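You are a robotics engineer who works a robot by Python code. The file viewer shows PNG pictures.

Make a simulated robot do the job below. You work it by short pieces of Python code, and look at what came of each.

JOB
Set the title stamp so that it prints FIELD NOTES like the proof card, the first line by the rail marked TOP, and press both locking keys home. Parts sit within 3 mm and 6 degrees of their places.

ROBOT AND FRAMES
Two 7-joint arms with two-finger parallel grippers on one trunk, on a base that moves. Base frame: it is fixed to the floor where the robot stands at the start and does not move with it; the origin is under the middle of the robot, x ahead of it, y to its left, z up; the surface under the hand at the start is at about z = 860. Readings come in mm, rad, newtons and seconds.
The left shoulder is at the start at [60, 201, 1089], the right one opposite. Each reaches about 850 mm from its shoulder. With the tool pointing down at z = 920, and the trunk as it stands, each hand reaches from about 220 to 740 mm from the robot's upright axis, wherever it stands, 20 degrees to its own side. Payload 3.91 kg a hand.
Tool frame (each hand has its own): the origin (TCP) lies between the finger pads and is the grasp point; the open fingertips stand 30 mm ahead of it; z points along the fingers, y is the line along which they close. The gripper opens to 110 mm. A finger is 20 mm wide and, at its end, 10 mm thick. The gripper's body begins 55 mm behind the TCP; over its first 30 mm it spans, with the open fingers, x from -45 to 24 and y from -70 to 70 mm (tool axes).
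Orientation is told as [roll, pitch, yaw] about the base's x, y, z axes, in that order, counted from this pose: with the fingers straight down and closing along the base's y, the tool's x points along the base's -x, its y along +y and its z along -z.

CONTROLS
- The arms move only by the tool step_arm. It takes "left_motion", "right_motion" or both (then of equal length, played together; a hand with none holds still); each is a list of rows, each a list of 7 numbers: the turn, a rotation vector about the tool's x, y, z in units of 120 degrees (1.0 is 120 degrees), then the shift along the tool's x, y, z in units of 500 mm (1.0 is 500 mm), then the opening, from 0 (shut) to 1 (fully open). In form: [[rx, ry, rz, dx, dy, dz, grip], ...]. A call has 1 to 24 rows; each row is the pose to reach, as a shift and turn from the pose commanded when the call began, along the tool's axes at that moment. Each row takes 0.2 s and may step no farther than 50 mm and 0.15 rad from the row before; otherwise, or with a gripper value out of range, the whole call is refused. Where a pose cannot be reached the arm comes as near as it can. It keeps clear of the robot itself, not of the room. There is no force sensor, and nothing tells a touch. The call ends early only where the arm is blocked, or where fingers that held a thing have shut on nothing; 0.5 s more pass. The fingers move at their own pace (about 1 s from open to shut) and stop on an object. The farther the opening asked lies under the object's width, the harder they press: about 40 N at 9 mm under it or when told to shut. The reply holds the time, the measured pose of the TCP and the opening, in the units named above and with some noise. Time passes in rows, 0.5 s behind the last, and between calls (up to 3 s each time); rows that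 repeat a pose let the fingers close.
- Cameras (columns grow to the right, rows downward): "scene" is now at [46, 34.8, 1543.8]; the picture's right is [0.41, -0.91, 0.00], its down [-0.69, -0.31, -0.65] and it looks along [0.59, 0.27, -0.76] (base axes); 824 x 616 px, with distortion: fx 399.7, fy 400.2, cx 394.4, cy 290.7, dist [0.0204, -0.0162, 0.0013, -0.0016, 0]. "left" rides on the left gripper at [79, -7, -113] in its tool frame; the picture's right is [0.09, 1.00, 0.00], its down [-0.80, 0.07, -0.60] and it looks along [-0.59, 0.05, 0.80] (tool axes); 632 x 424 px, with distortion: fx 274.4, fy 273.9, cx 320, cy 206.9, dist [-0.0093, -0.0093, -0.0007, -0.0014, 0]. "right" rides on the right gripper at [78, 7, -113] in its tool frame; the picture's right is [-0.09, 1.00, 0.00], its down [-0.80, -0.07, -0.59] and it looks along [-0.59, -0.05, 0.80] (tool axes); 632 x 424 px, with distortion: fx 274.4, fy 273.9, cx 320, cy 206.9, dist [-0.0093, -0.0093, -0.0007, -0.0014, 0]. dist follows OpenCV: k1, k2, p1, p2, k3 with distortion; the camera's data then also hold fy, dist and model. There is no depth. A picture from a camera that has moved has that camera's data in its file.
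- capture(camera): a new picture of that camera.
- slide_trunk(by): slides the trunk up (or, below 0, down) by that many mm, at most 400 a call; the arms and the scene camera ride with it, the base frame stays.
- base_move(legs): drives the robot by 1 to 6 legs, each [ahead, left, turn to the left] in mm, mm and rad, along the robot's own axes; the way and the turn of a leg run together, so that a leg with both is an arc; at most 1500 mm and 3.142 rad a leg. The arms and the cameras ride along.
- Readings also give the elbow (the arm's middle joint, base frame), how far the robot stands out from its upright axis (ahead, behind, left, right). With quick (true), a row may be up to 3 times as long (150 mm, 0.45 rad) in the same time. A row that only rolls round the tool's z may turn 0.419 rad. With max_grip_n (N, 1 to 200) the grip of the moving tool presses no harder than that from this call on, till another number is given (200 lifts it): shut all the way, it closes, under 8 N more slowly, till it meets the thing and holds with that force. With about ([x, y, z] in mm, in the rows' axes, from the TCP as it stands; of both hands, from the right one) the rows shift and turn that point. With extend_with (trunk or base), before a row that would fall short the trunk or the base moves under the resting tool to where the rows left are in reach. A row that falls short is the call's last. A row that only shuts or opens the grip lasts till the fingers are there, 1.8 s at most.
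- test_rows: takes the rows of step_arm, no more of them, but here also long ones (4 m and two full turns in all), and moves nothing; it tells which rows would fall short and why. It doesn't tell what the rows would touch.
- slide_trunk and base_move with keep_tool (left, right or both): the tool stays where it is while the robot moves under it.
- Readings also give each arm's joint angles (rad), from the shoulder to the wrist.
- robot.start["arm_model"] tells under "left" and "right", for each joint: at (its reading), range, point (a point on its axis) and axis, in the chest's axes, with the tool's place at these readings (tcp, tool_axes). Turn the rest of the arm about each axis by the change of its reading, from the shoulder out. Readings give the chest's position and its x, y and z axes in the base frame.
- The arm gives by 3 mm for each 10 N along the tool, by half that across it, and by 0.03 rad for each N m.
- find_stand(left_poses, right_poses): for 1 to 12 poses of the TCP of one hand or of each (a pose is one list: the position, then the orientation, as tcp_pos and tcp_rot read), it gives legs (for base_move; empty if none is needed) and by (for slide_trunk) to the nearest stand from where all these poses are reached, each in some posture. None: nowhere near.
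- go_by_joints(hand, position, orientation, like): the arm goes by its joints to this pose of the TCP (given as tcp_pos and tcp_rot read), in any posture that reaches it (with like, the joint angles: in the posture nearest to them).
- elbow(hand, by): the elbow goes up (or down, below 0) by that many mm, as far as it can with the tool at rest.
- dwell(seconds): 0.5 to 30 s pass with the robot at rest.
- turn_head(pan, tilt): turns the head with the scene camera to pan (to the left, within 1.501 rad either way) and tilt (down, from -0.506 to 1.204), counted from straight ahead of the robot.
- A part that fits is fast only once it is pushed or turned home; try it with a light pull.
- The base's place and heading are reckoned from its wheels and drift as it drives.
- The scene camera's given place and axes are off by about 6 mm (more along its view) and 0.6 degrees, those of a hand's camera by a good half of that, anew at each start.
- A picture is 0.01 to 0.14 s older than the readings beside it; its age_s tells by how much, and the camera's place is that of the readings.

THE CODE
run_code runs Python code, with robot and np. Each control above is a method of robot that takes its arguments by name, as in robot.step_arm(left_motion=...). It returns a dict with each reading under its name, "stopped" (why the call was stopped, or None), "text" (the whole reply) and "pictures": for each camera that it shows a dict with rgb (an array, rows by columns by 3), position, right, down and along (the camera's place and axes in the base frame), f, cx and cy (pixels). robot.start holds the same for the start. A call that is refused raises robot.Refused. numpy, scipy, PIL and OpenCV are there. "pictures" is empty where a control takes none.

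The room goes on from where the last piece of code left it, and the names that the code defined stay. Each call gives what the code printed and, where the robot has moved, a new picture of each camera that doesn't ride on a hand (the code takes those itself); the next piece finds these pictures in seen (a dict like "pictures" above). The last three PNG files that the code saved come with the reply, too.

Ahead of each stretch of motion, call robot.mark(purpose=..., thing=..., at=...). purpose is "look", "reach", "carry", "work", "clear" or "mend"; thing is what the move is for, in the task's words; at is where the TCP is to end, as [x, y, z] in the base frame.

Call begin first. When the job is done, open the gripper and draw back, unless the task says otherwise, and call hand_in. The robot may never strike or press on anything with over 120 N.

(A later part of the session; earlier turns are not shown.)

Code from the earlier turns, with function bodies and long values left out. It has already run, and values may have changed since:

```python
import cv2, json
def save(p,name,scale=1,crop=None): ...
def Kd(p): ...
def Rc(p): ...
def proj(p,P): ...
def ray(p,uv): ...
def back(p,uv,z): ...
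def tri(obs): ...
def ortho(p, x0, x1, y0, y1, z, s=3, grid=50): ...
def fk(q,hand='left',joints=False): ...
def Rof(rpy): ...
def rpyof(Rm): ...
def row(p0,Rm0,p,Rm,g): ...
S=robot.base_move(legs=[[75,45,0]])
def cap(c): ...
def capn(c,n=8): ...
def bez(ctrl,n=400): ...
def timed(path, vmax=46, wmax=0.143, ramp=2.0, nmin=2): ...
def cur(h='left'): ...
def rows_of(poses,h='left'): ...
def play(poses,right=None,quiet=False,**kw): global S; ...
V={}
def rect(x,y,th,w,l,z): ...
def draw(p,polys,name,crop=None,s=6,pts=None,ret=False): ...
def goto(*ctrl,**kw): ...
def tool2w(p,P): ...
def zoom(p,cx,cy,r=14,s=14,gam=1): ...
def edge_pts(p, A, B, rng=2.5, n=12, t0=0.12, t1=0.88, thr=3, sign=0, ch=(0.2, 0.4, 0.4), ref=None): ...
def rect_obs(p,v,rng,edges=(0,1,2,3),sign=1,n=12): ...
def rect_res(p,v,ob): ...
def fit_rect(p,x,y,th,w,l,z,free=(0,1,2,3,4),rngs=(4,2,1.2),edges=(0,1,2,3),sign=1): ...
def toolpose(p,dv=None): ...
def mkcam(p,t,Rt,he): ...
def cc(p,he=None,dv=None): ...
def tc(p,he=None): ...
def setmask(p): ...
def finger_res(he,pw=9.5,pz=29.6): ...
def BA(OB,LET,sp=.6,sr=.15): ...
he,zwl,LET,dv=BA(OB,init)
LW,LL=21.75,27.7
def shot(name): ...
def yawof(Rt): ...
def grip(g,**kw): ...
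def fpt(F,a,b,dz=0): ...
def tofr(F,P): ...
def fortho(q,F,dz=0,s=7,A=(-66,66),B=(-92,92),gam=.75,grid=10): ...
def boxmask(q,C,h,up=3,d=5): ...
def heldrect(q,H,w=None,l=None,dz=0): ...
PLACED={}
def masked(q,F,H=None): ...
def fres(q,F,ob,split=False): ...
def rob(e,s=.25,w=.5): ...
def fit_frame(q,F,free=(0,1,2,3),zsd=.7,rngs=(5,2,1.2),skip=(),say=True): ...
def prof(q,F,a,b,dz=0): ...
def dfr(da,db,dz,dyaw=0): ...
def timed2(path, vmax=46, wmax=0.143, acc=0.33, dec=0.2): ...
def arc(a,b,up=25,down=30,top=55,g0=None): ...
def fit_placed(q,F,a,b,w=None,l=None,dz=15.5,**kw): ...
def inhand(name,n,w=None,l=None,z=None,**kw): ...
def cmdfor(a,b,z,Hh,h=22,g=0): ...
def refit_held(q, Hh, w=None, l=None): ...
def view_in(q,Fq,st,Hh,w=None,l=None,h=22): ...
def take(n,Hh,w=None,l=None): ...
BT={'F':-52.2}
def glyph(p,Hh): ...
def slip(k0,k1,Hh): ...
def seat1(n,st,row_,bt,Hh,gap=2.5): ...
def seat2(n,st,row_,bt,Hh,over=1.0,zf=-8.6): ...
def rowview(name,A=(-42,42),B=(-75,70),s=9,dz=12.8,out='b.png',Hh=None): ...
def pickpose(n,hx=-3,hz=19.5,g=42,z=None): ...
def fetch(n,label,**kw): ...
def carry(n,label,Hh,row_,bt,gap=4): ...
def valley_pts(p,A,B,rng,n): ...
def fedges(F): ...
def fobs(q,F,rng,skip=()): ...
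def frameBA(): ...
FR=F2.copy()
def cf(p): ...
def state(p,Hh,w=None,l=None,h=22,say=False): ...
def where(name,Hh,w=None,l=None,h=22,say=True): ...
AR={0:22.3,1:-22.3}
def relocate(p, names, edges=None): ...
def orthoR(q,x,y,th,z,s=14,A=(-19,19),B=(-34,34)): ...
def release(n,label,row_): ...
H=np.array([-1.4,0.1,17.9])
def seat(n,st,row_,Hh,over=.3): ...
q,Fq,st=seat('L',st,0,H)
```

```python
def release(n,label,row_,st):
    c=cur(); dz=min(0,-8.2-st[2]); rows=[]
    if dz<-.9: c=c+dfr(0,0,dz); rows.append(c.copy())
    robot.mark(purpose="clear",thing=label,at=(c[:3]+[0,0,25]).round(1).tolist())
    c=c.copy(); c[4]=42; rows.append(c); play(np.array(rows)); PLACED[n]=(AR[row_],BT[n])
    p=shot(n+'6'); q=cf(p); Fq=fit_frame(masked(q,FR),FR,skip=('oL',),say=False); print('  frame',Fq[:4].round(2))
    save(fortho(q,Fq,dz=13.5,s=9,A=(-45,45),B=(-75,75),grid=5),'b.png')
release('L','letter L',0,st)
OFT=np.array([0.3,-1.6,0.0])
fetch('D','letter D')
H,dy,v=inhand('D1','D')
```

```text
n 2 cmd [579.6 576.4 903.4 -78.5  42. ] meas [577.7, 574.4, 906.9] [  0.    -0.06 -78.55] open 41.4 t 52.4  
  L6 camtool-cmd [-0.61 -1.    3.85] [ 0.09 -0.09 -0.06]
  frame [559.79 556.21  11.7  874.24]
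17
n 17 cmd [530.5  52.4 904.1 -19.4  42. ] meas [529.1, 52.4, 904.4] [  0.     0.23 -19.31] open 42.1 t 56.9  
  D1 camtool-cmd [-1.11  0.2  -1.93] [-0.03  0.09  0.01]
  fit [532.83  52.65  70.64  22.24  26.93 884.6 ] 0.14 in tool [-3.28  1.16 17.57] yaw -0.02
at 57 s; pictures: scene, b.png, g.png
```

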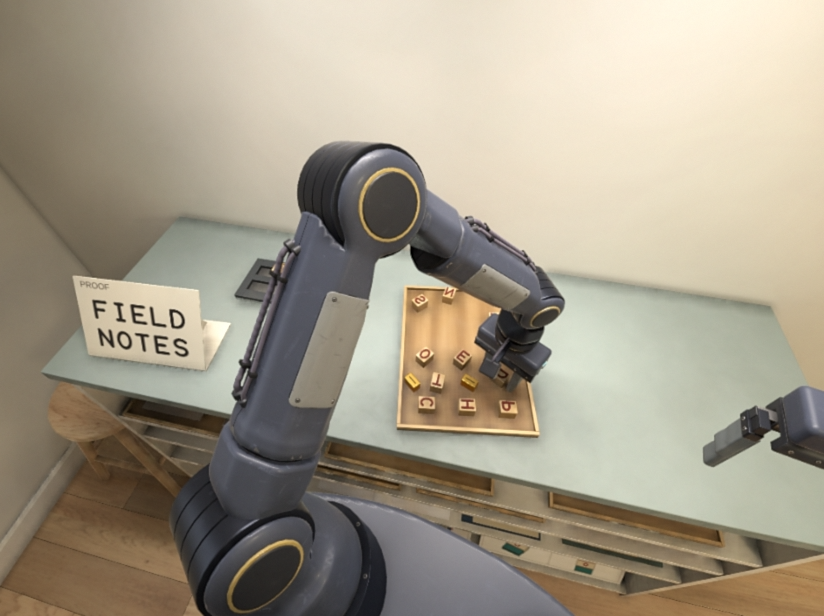

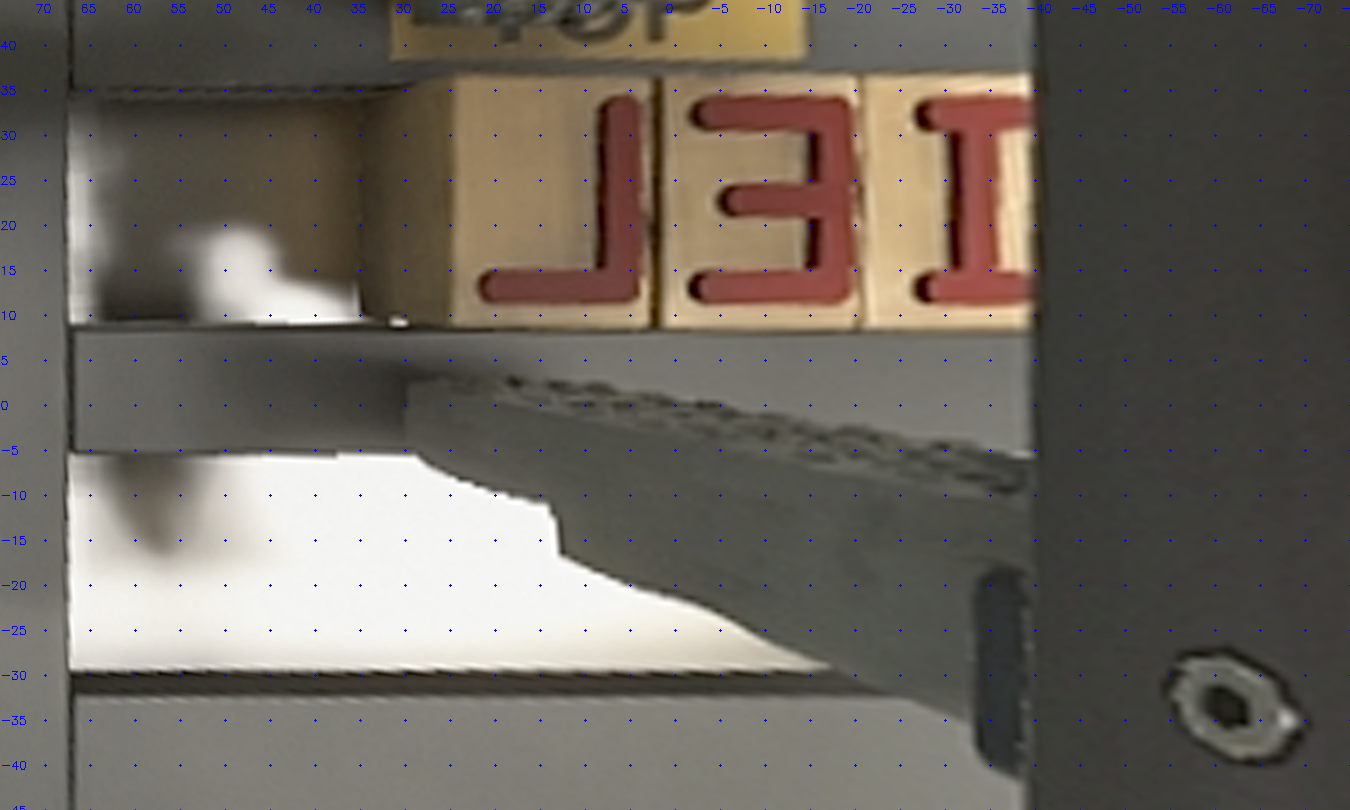

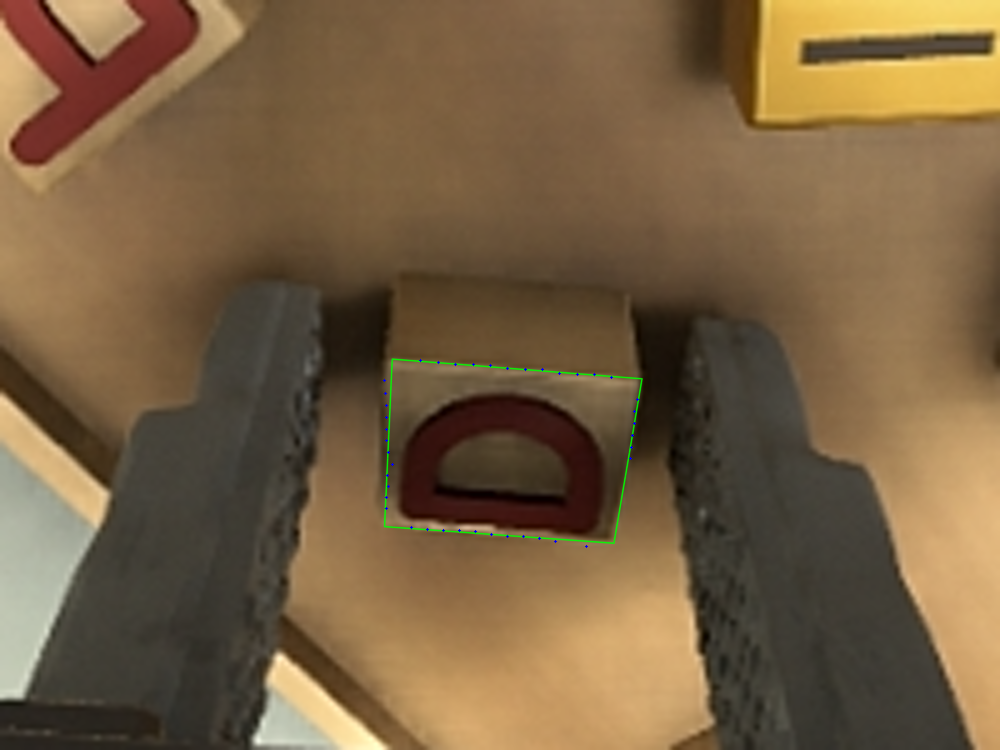

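```python
def fit_held(p,Hh,w=None,l=None,h=22):
    # x in the tool from the near top edge and near bottom edge (either polarity)
    q=tc(p); q['mask']=np.zeros_like(q['mask']); xs=np.arange(Hh[0]-3,Hh[0]+3,.1); sc_=[]
    f=cv2.GaussianBlur(np.log(p['fl']+8),(0,0),.6); w=w or LW; ys=np.linspace(-10,10,40)
    def val(x,z):
        uv=proj(q,np.c_[np.full(40,x),ys,np.full(40,z)]).astype(np.float32)[None]; return cv2.remap(f,uv[...,0],uv[...,1],cv2.INTER_CUBIC)[0]
    for x in xs:
        sc_.append([np.linalg.norm(np.median(val(x+dx+.35,Hh[2]+dz)-val(x+dx-.35,Hh[2]+dz),0)) for dx,dz in ((w/2,0),(w/2,h),(-w/2,0))])
    sc_=np.array(sc_); print('  edge x',xs[sc_.argmax(0)].round(2),sc_.max(0).round(2)); return xs[(sc_[:,0]+sc_[:,1]).argmax()]
def carry(n,label,Hh,row_,bt,gap=4,pre=None):
    c=cur(); rows=[]
    if pre is not None: c=c+pre; rows.append(c.copy())
    c=c.copy(); c[4]=0; rows.append(c); play(np.array(rows))
    p=shot(n+'2'); assert 24.5<S['left_opening']<29.5
    x=fit_held(p,Hh); print('  held x',round(x,2),'was',Hh[0])
    if abs(x-Hh[0])<1.5: Hh[0]=x
    tg=cmdfor(AR[row_],bt+gap,4.5,Hh); P=timed2(arc(cur(),tg),dec=.15)
    robot.mark(purpose="carry",thing=label,at=cmdfor(AR[row_],bt,-8.6,Hh)[:3].round(1).tolist())
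    run(P); q,Fq,st=where(n+'3',Hh); view_in(q,Fq,st,Hh); return q,Fq,st
def run(P):
    assert len(P)<=24,len(P)
    r=robot.test_rows(left_motion=rows_of(P)); assert r['text'].startswith('every row'),r['text']
    play(P)
H=np.array([-3.6,0.1,20.8])
q,Fq,st=carry('D','letter D',H,0,BT['D'],gap=4,pre=np.array([0,0,2.7,0,0]))
```

```text
n 2 cmd [530.5  52.4 906.8 -19.4   0. ] meas [530.5, 51.9, 908.9] [  0.11   0.29 -19.25] open 26.8 t 58.3  
  D2 camtool-cmd [-0.59 -0.16  0.73] [0.12 0.35 0.08]
  edge x [-6.1 -2.9 -1.8] [0.52 0.23 1.27]
  held x -6.1 was -3.6
n 19 cmd [573.6 604.1 920.  -78.5   0. ] meas [571.4, 602.3, 921.7] [  0.    -0.17 -78.21] open 26.8 t 63.0  
  D3 camtool-cmd [-0.91 -2.02 -0.59] [ 0.05 -0.11  0.18]
  frame [559.73 555.35  11.76 872.12] {'oT': (14, -0.03), 'oB': (39, -0.02), 'sL0': (7, -0.01), 'sL1': (7, -0.02), 'sL2': (7, -0.03)}
  bottom centre a,b,z,yaw [22.39 39.23  4.46 -0.08]
at 63 s; pictures: scene, a.png
```

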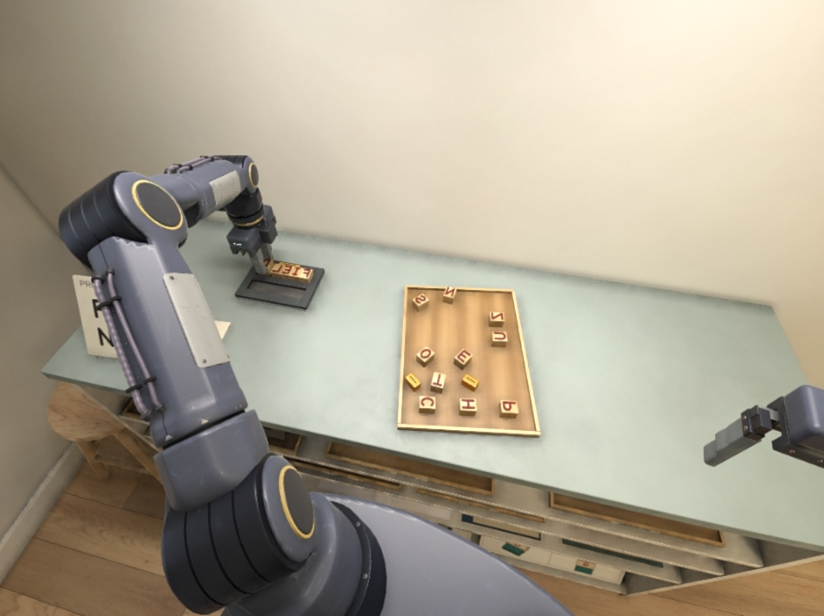

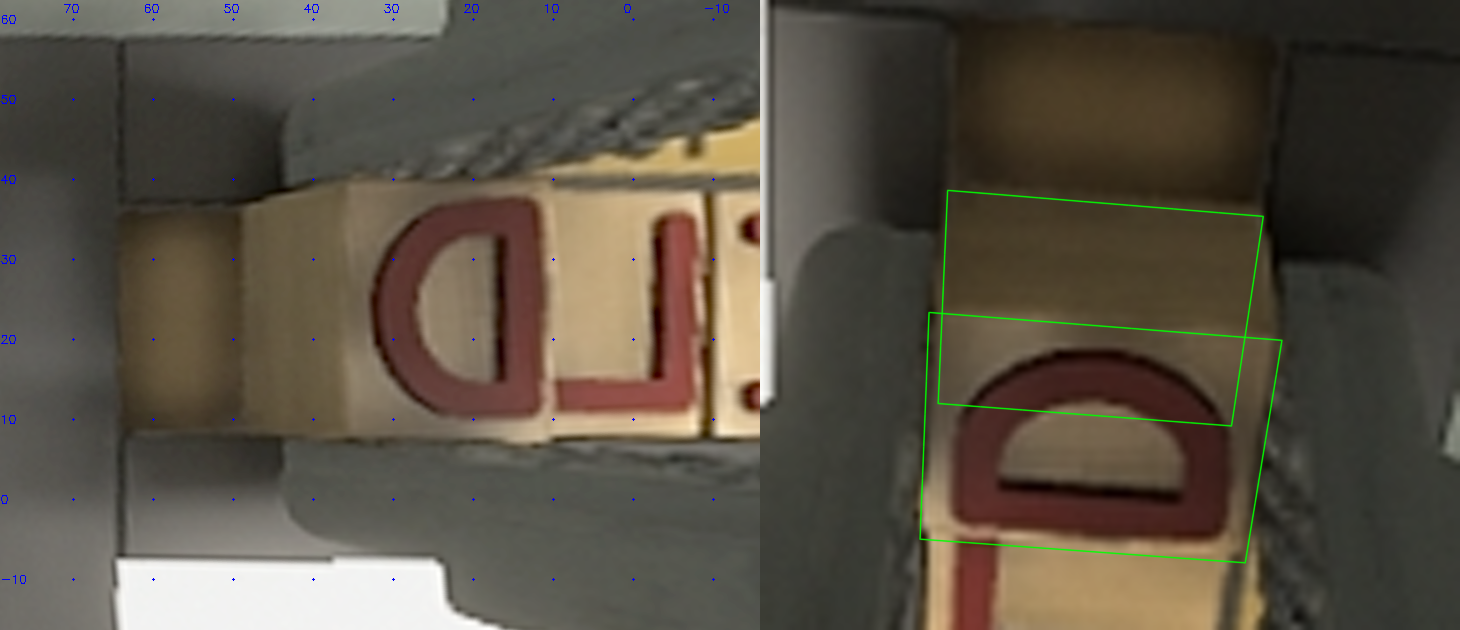

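```python
H=np.array([-3.4,0.1,21.5]); q,Fq,st=state(V['D3'],H); print(st)
BT['D']=35.7
def seat(n,st,row_,Hh,over=.3):
    q,Fq,st=seat1(n,st,row_,BT[n],Hh,gap=2.5)
    q,Fq,st=seat2(n,st,row_,BT[n],Hh,over=over,zf=-8.8)
    save(fortho(q,Fq,dz=13.5,s=9,A=(-45,45),B=(-75,75),grid=5),'a.png'); return q,Fq,st
q,Fq,st=seat('D',st,0,H)
```

```text
[22.393 39.425  3.758 -0.082]
n 4 cmd [573.8 602.9 912.7 -78.5   0. ] meas [572.2, 601.4, 914.7] [  0.    -0.29 -78.21] open 26.8 t 64.3  
  D4 camtool-cmd [-0.39 -1.99 -0.43] [-0.07 -0.19  0.23]
  frame [560.25 555.2   11.77 872.24] {'oT': (13, -0.02), 'oB': (37, -0.01), 'sL0': (7, -0.09), 'sL1': (7, 0.11), 'sL2': (7, 0.01)}
  bottom centre a,b,z,yaw [22.25 38.31 -3.45 -0.05]
  slip [ 0.07 -0.16]
n 3 cmd [574.4 600.  907.3 -78.5   0. ] meas [573.4, 600.2, 911.0] [  0.11  -0.11 -78.21] open 26.8 t 65.2  
  D5 camtool-cmd [-0.7  -1.43  1.2 ] [ 0.07 -0.03  0.09]
  frame [559.68 555.58  11.65 872.73] {'oT': (13, -0.02), 'oB': (36, -0.0), 'sL0': (7, -0.01), 'sL1': (7, -0.0), 'sL2': (7, 0.0)}
  bottom centre a,b,z,yaw [22.59 35.7  -7.67 -0.06]
  slip [ 0.1  -0.07]
at 65 s; pictures: scene, a.png
```

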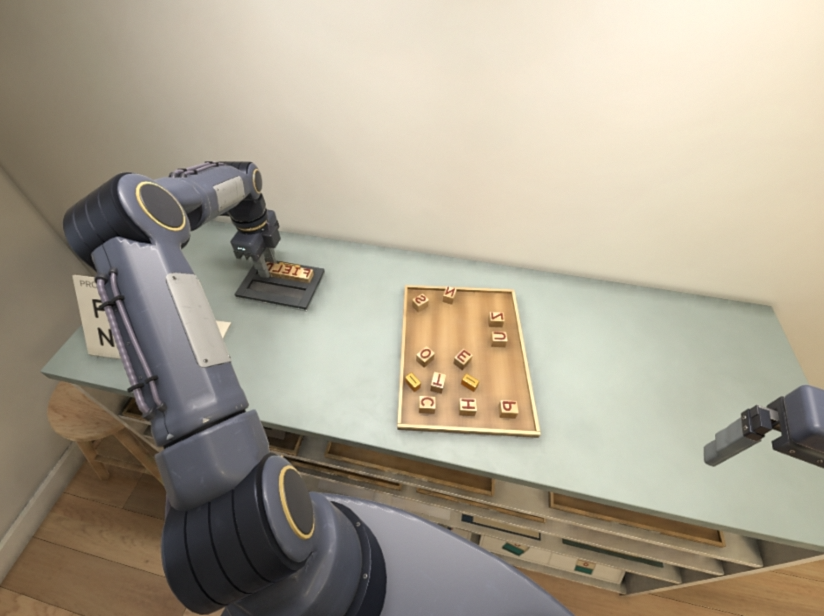

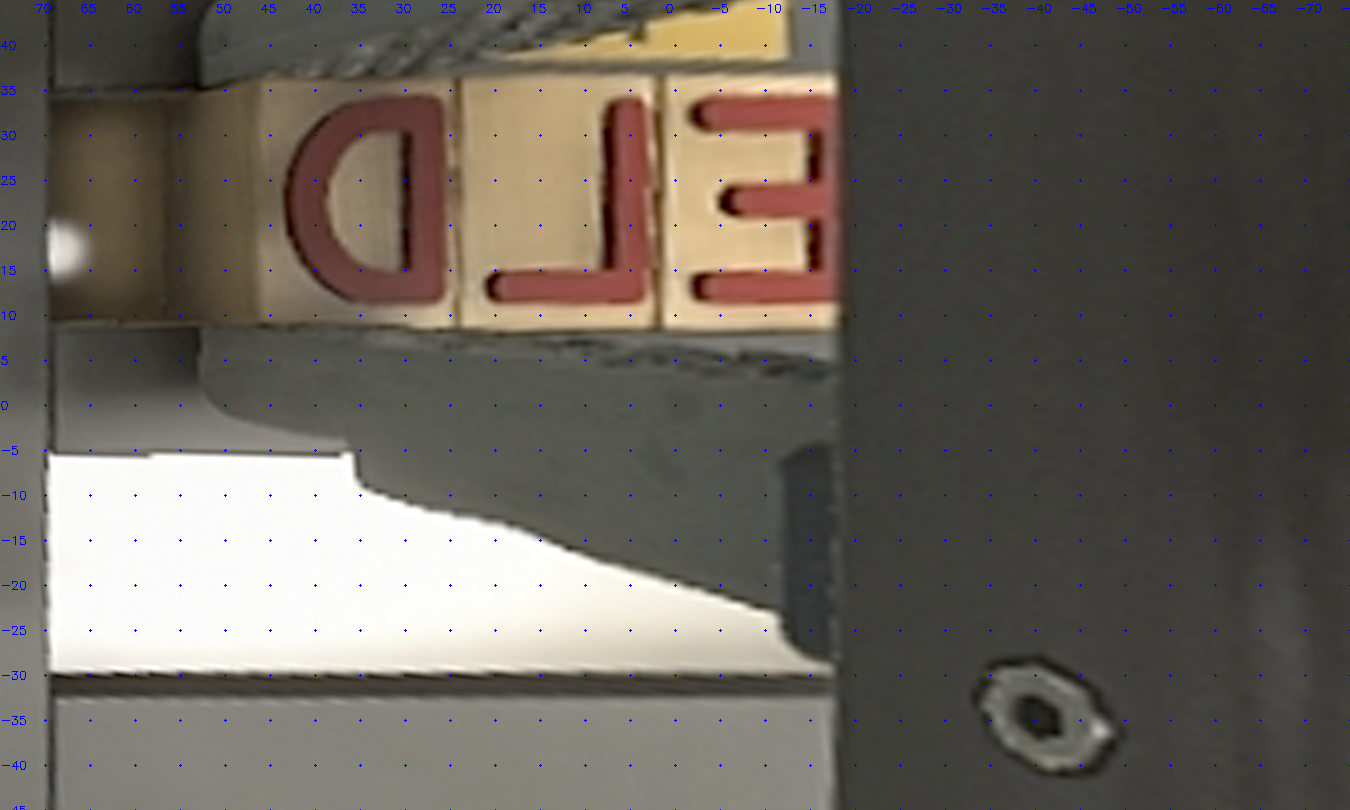

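```python
def release(n,label,row_,g=42):
    robot.mark(purpose="clear",thing=label,at=(cur()[:3]+[0,0,25]).round(1).tolist())
    grip(g); PLACED[n]=(AR[row_],BT[n])
    p=shot(n+'6'); q=cf(p); Fq=fit_frame(masked(q,FR),FR,skip=('oL',),say=False); print('  frame',Fq[:4].round(2))
    save(fortho(q,Fq,dz=13.5,s=9,A=(-45,45),B=(-75,75),grid=5),'b.png')
release('D','letter D',0)
fetch('N','letter N',hz=21)
H,dy,v=inhand('N1','N')
```

```text
n 1 cmd [574.4 600.  907.3 -78.5  42. ] meas [572.1, 598.7, 908.9] [ -0.06   0.   -78.44] open 41.8 t 66.0  
  D6 camtool-cmd [-0.76 -2.09 -0.3 ] [-0.   -0.1   0.12]
  frame [559.1  555.91  11.7  872.66]
15
n 15 cmd [677.9 205.4 905.6 -86.2  42. ] meas [676.3, 204.7, 907.1] [ -0.06   0.11 -85.89] open 41.8 t 70.2  
  N1 camtool-cmd [ 0.67 -1.6  -0.5 ] [-0.07  0.14  0.26]
  fit [677.46 200.63   3.97  22.39  27.01 884.6 ] 0.13 in tool [-3.09 -1.29 20.5 ] yaw -0.11
at 70 s; pictures: scene, b.png, g.png
```

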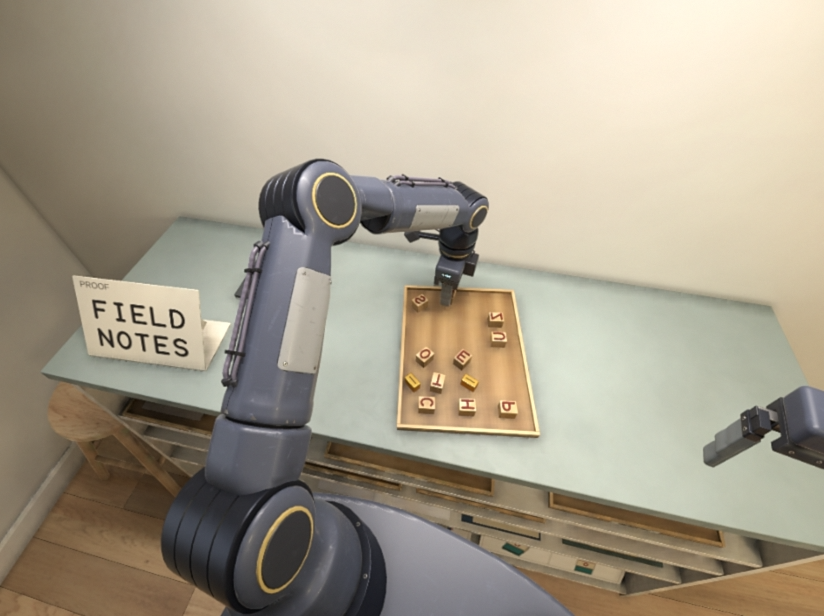

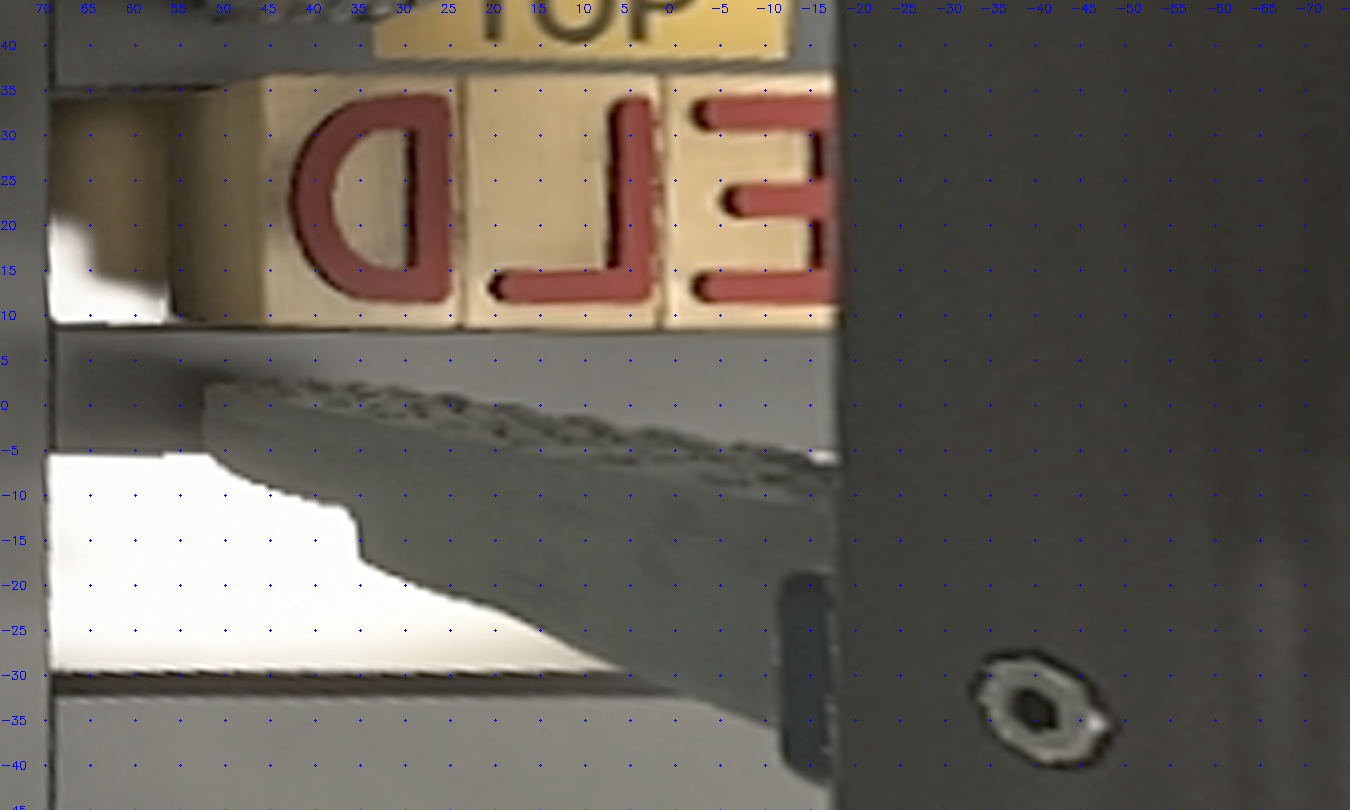

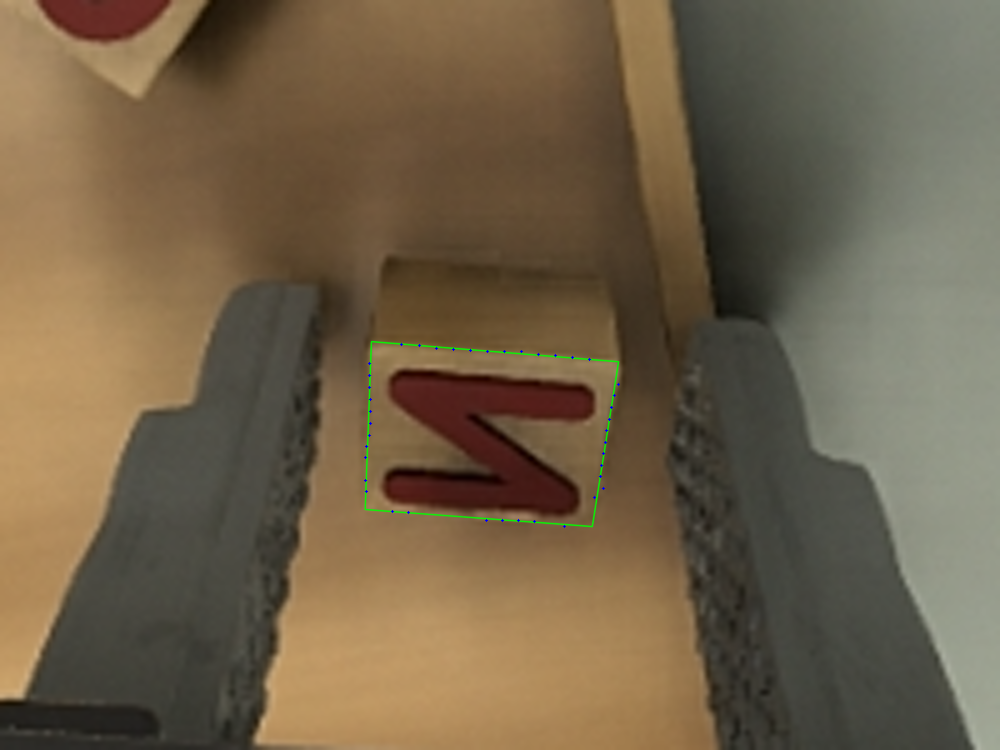

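```python
BT.update(N=-52.8,O=-30.6,T=-8.5,E1=13.6,S=35.7)
H=np.array([-3.1,0.1,20.7])
q,Fq,st=carry('N','letter N',H,1,BT['N'],gap=4)
```

```text
n 1 cmd [677.9 205.4 905.6 -86.2   0. ] meas [676.1, 204.7, 907.5] [ -0.23  -0.06 -85.89] open 26.8 t 71.8  
  N2 camtool-cmd [ 0.12 -0.92 -0.11] [-0.26 -0.02  0.27]
  edge x [-5.5 -2.7 -1.8] [1.67 0.2  1.  ]
  held x -5.5 was -3.1
n 14 cmd [547.9 508.2 919.8 -78.5   0. ] meas [547.1, 508.3, 921.1] [ -0.11   0.06 -78.61] open 26.8 t 75.0  
  N3 camtool-cmd [-0.61 -0.73  0.61] [-0.2   0.01 -0.21]
  frame [559.43 555.64  11.65 874.32] {'oT': (43, -0.02), 'oB': (31, 0.05), 'oR': (10, -0.17), 'lT': (16, 0.27), 'lL': (3, -0.14), 'lR': (3, 0.03), 'sR0': (3, 0.01)}
  bottom centre a,b,z,yaw [-21.59 -48.03   3.45  -0.36]
at 75 s; pictures: scene, a.png
```

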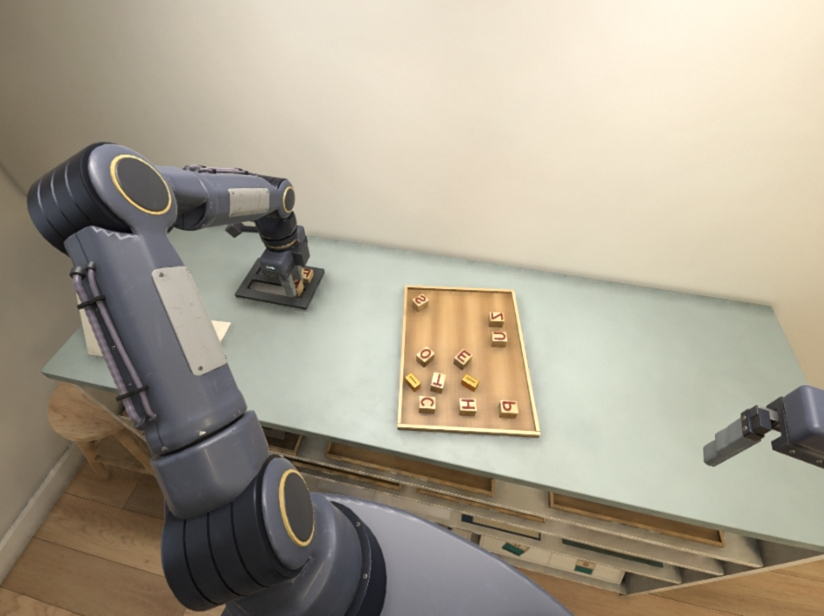

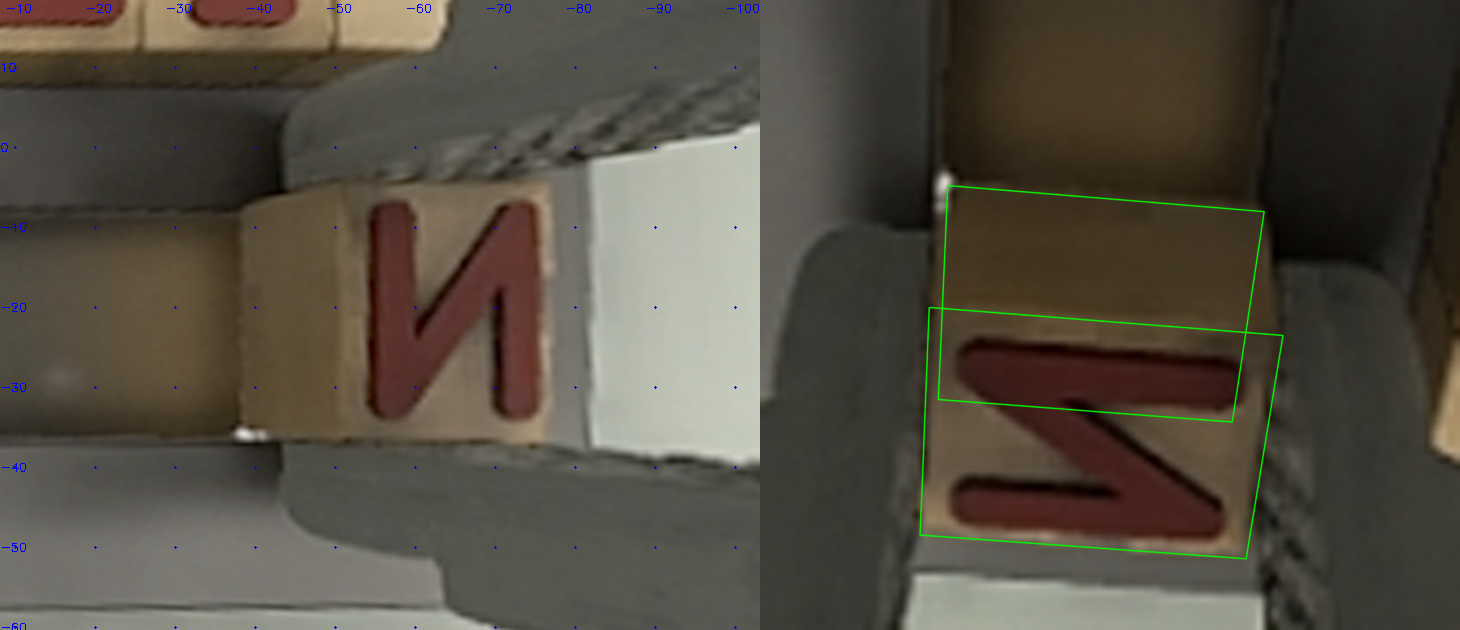

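```python
def fit_held(p,Hh,**k): return Hh[0]
AR[1]=-22.25
q,Fq,st=seat('N',st,1,H,over=.3)
```

```text
n 4 cmd [547.8 505.8 912.9 -78.5   0. ] meas [548.2, 504.4, 915.1] [ -0.11   0.06 -78.61] open 26.8 t 76.8  
  N4 camtool-cmd [ 0.7  -0.5  -0.39] [-0.15 -0.02 -0.2 ]
  frame [560.51 556.42  11.62 873.09] {'oT': (42, -0.05), 'oB': (30, 0.02), 'oR': (16, -0.1), 'lT': (16, 0.27), 'lL': (3, -0.14), 'lR': (3, 0.09), 'sR0': (3, -0.1)}
  bottom centre a,b,z,yaw [-22.06 -50.91  -3.27  -0.33]
  slip [0.07 0.01]
n 3 cmd [548.1 503.7 907.4 -78.5   0. ] meas [546.5, 502.3, 910.1] [ -0.11   0.06 -78.61] open 26.8 t 77.5  
  N5 camtool-cmd [ 0.1  -0.09  0.81] [-0.19  0.07 -0.22]
  frame [560.34 556.72  11.63 873.28] {'oT': (42, -0.03), 'oB': (30, 0.01), 'oR': (12, -0.12), 'lT': (16, 0.29), 'lL': (3, -0.35)}
  bottom centre a,b,z,yaw [-22.6  -52.84  -7.79  -0.36]
  slip [-0.03  0.01]
at 78 s; pictures: scene, a.png
```

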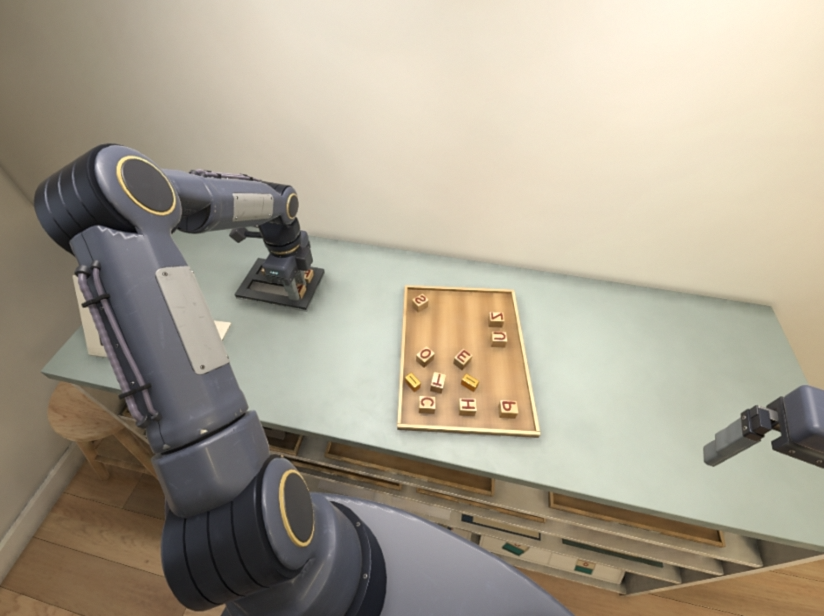

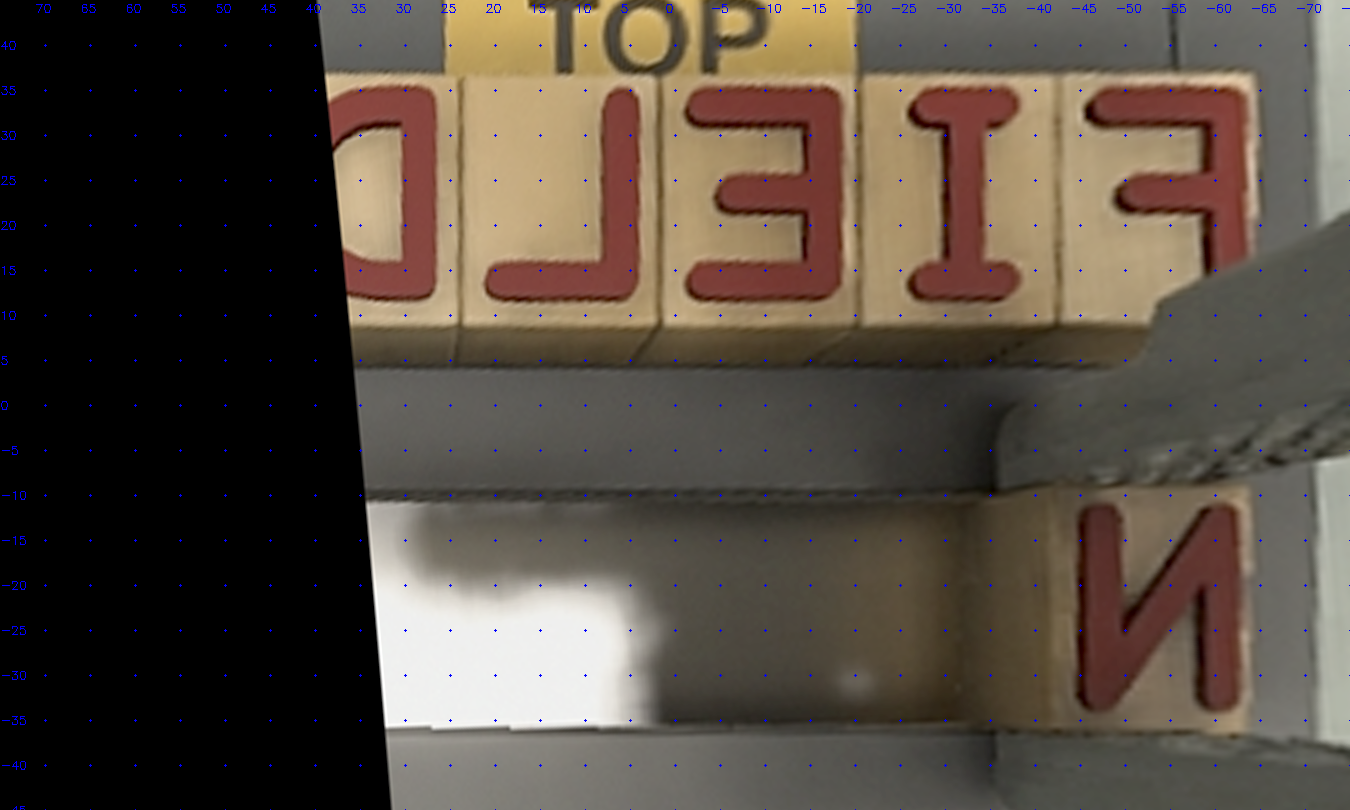

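```python
release('N','letter N',1,g=34)
LET['O'][2]=-21.7
fetch('O','letter O',hz=21)
H,dy,v=inhand('O1','O')
```

```text
n 1 cmd [548.1 503.7 907.4 -78.5  34. ] meas [547.8, 503.1, 908.5] [ -0.34   0.   -78.27] open 33.9 t 78.7  
  N6 camtool-cmd [ 0.19 -0.71 -0.38] [-0.28  0.13  0.3 ]
  frame [560.41 556.36  11.62 873.36]
13
n 13 cmd [ 514.8  195.2  905.6 -111.7   42. ] meas [513.8, 194.8, 906.1] [  -0.29    0.   -111.61] open 41.8 t 82.2  
  O1 camtool-cmd [-1.06 -1.   -0.55] [-0.23  0.09 -0.03]
  fit [511.34 191.35 -21.14  22.14  26.87 884.6 ] 0.21 in tool [-3.51 -1.08 20.45] yaw 0.59
at 82 s; pictures: scene, b.png, g.png
```

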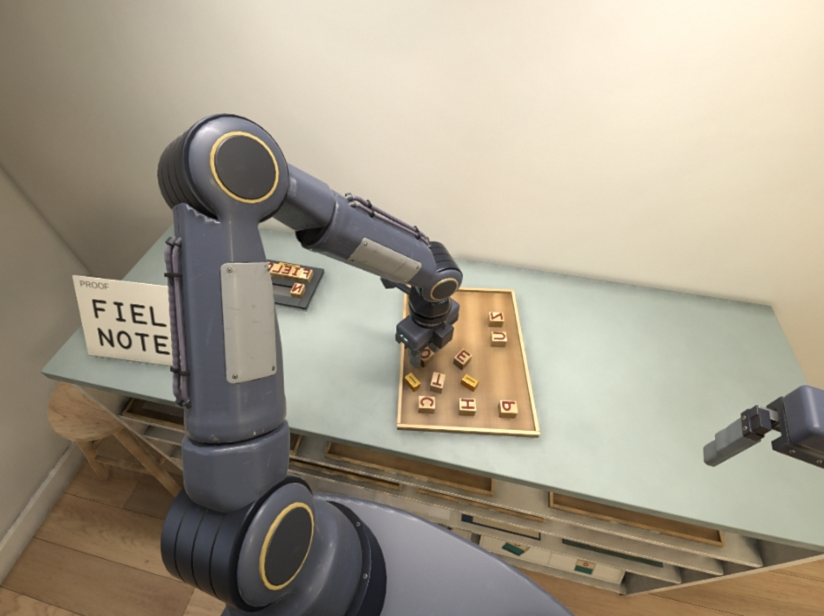

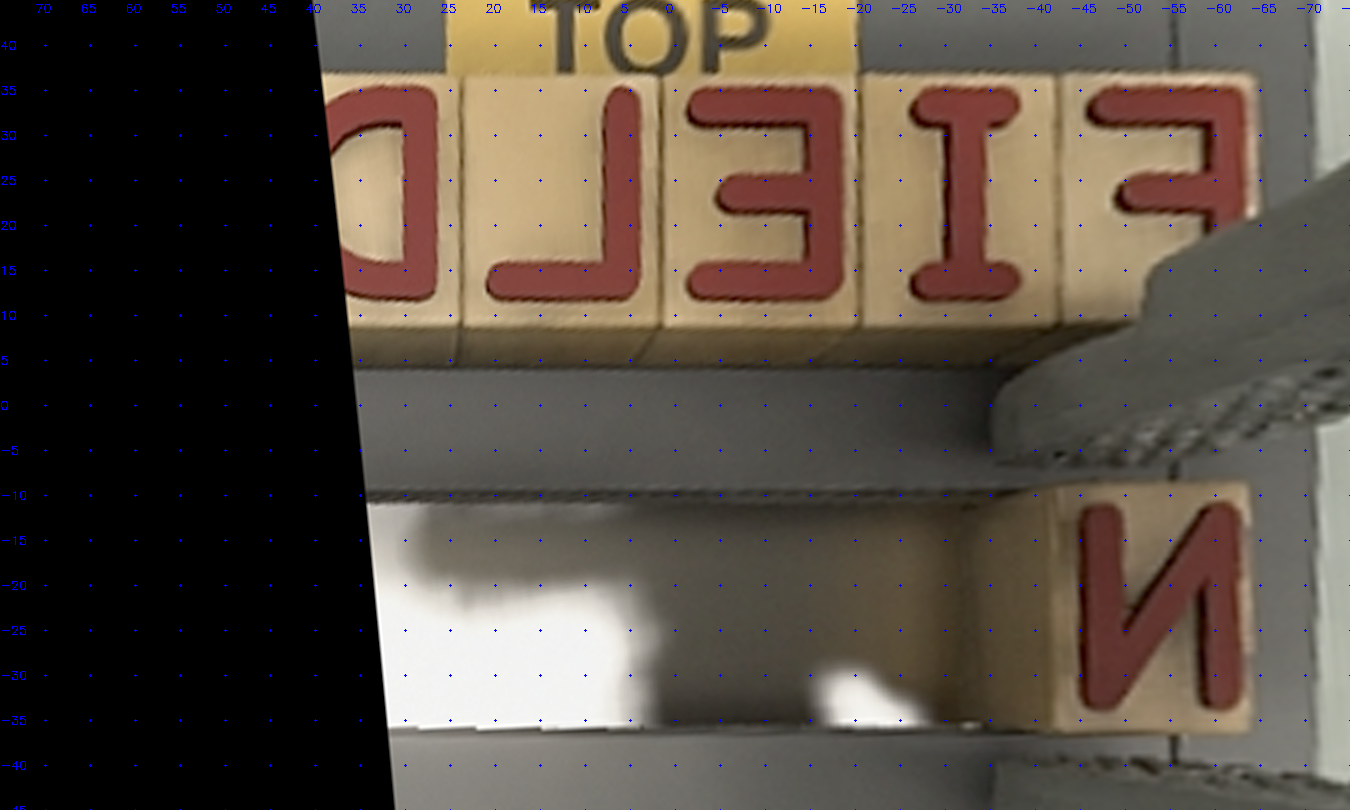

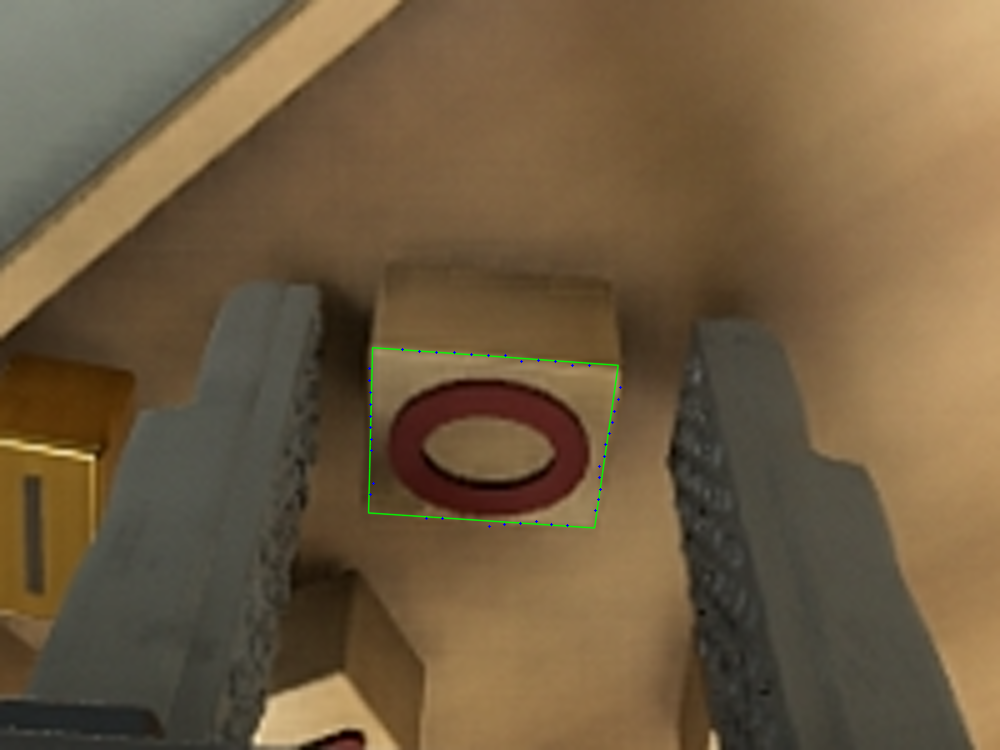

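```python
H=np.array([-3.5,0.1,20.5])
q,Fq,st=carry('O','letter O',H,1,BT['O'],gap=4)
```

```text
n 1 cmd [ 514.8  195.2  905.6 -111.7    0. ] meas [514.1, 194.8, 906.6] [  -0.4    -0.11 -111.61] open 26.9 t 83.4  
  O2 camtool-cmd [ 0.36 -0.28 -0.58] [-0.38  0.03  0.16]
  held x -3.5 was -3.5
n 14 cmd [543.4 530.3 919.6 -78.5   0. ] meas [543.1, 529.7, 921.8] [ -0.23  -0.29 -78.5 ] open 26.9 t 87.1  
  O3 camtool-cmd [ 1.73 -1.09  0.28] [-0.19 -0.19 -0.06]
  frame [561.22 556.12  11.68 872.46] {'oT': (51, -0.05), 'oB': (32, 0.0), 'lT': (16, 0.24), 'lL': (3, -0.04), 'lR': (3, -0.01), 'sL0': (6, -0.01), 'sR0': (3, 0.08)}
  bottom centre a,b,z,yaw [-21.2  -26.89   5.    -0.24]
at 87 s; pictures: scene, a.png
```

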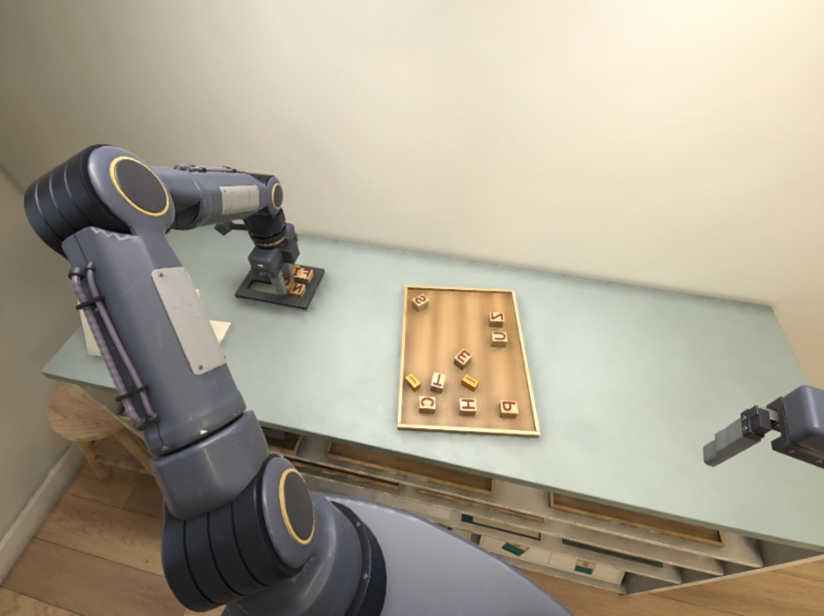

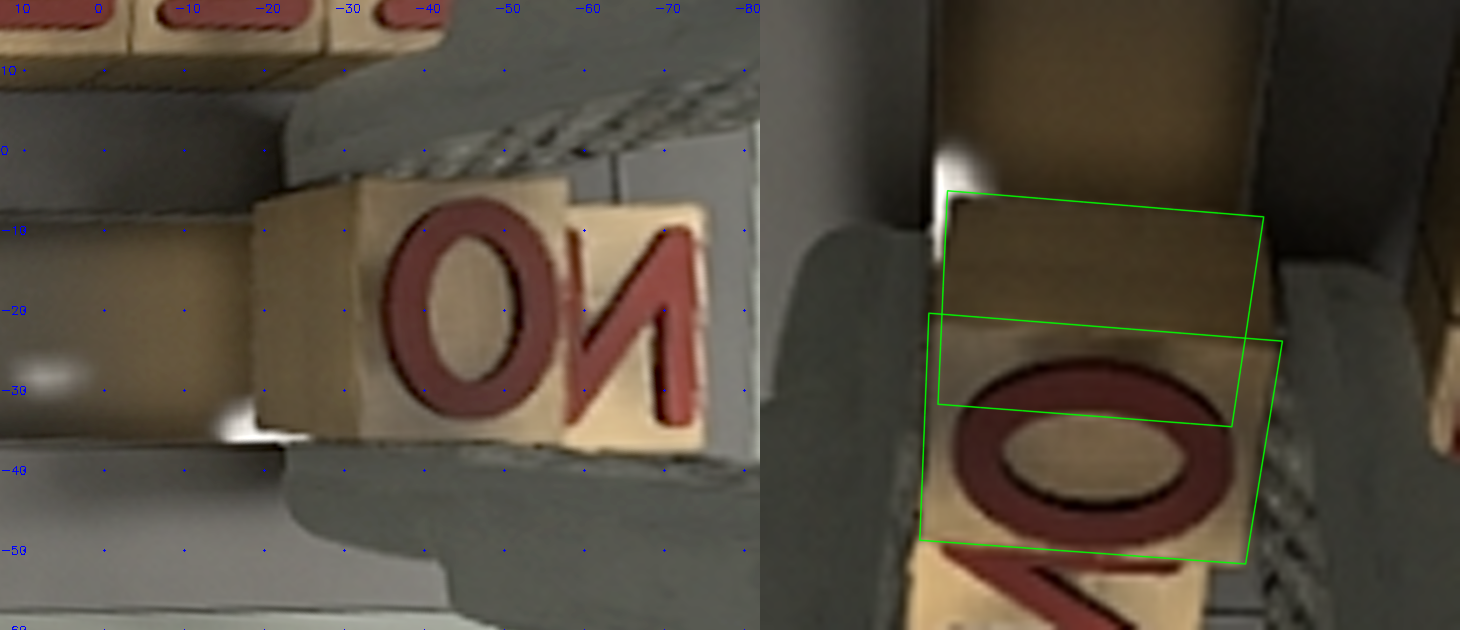

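```python
q,Fq,st=seat('O',st,1,H,over=.1)
```

```text
n 4 cmd [542.6 528.9 911.1 -78.5   0. ] meas [541.9, 528.9, 912.7] [ -0.06  -0.17 -78.5 ] open 26.9 t 88.4  
  O4 camtool-cmd [-0.7  -1.29  1.03] [-0.03 -0.13  0.01]
  frame [559.43 555.87  11.66 873.52] {'oT': (51, -0.05), 'oB': (30, 0.01), 'lT': (16, 0.29), 'sL0': (4, 0.02)}
  bottom centre a,b,z,yaw [-22.73 -27.89  -3.83  -0.15]
  slip [ 0.24 -0.33]
n 3 cmd [543.4 526.2 906.2 -78.5   0. ] meas [542.7, 526.1, 909.6] [  0.     0.23 -78.44] open 26.9 t 89.2  
  O5 camtool-cmd [-0.9   0.57  1.73] [-0.03  0.14  0.1 ]
  frame [559.2  558.88  11.68 873.38] {'oT': (53, -0.03), 'oB': (29, 0.02), 'lT': (14, 0.27)}
  bottom centre a,b,z,yaw [-22.7  -31.63  -7.97  -0.08]
  slip [-0.06  0.19]
at 89 s; pictures: scene, a.png
```

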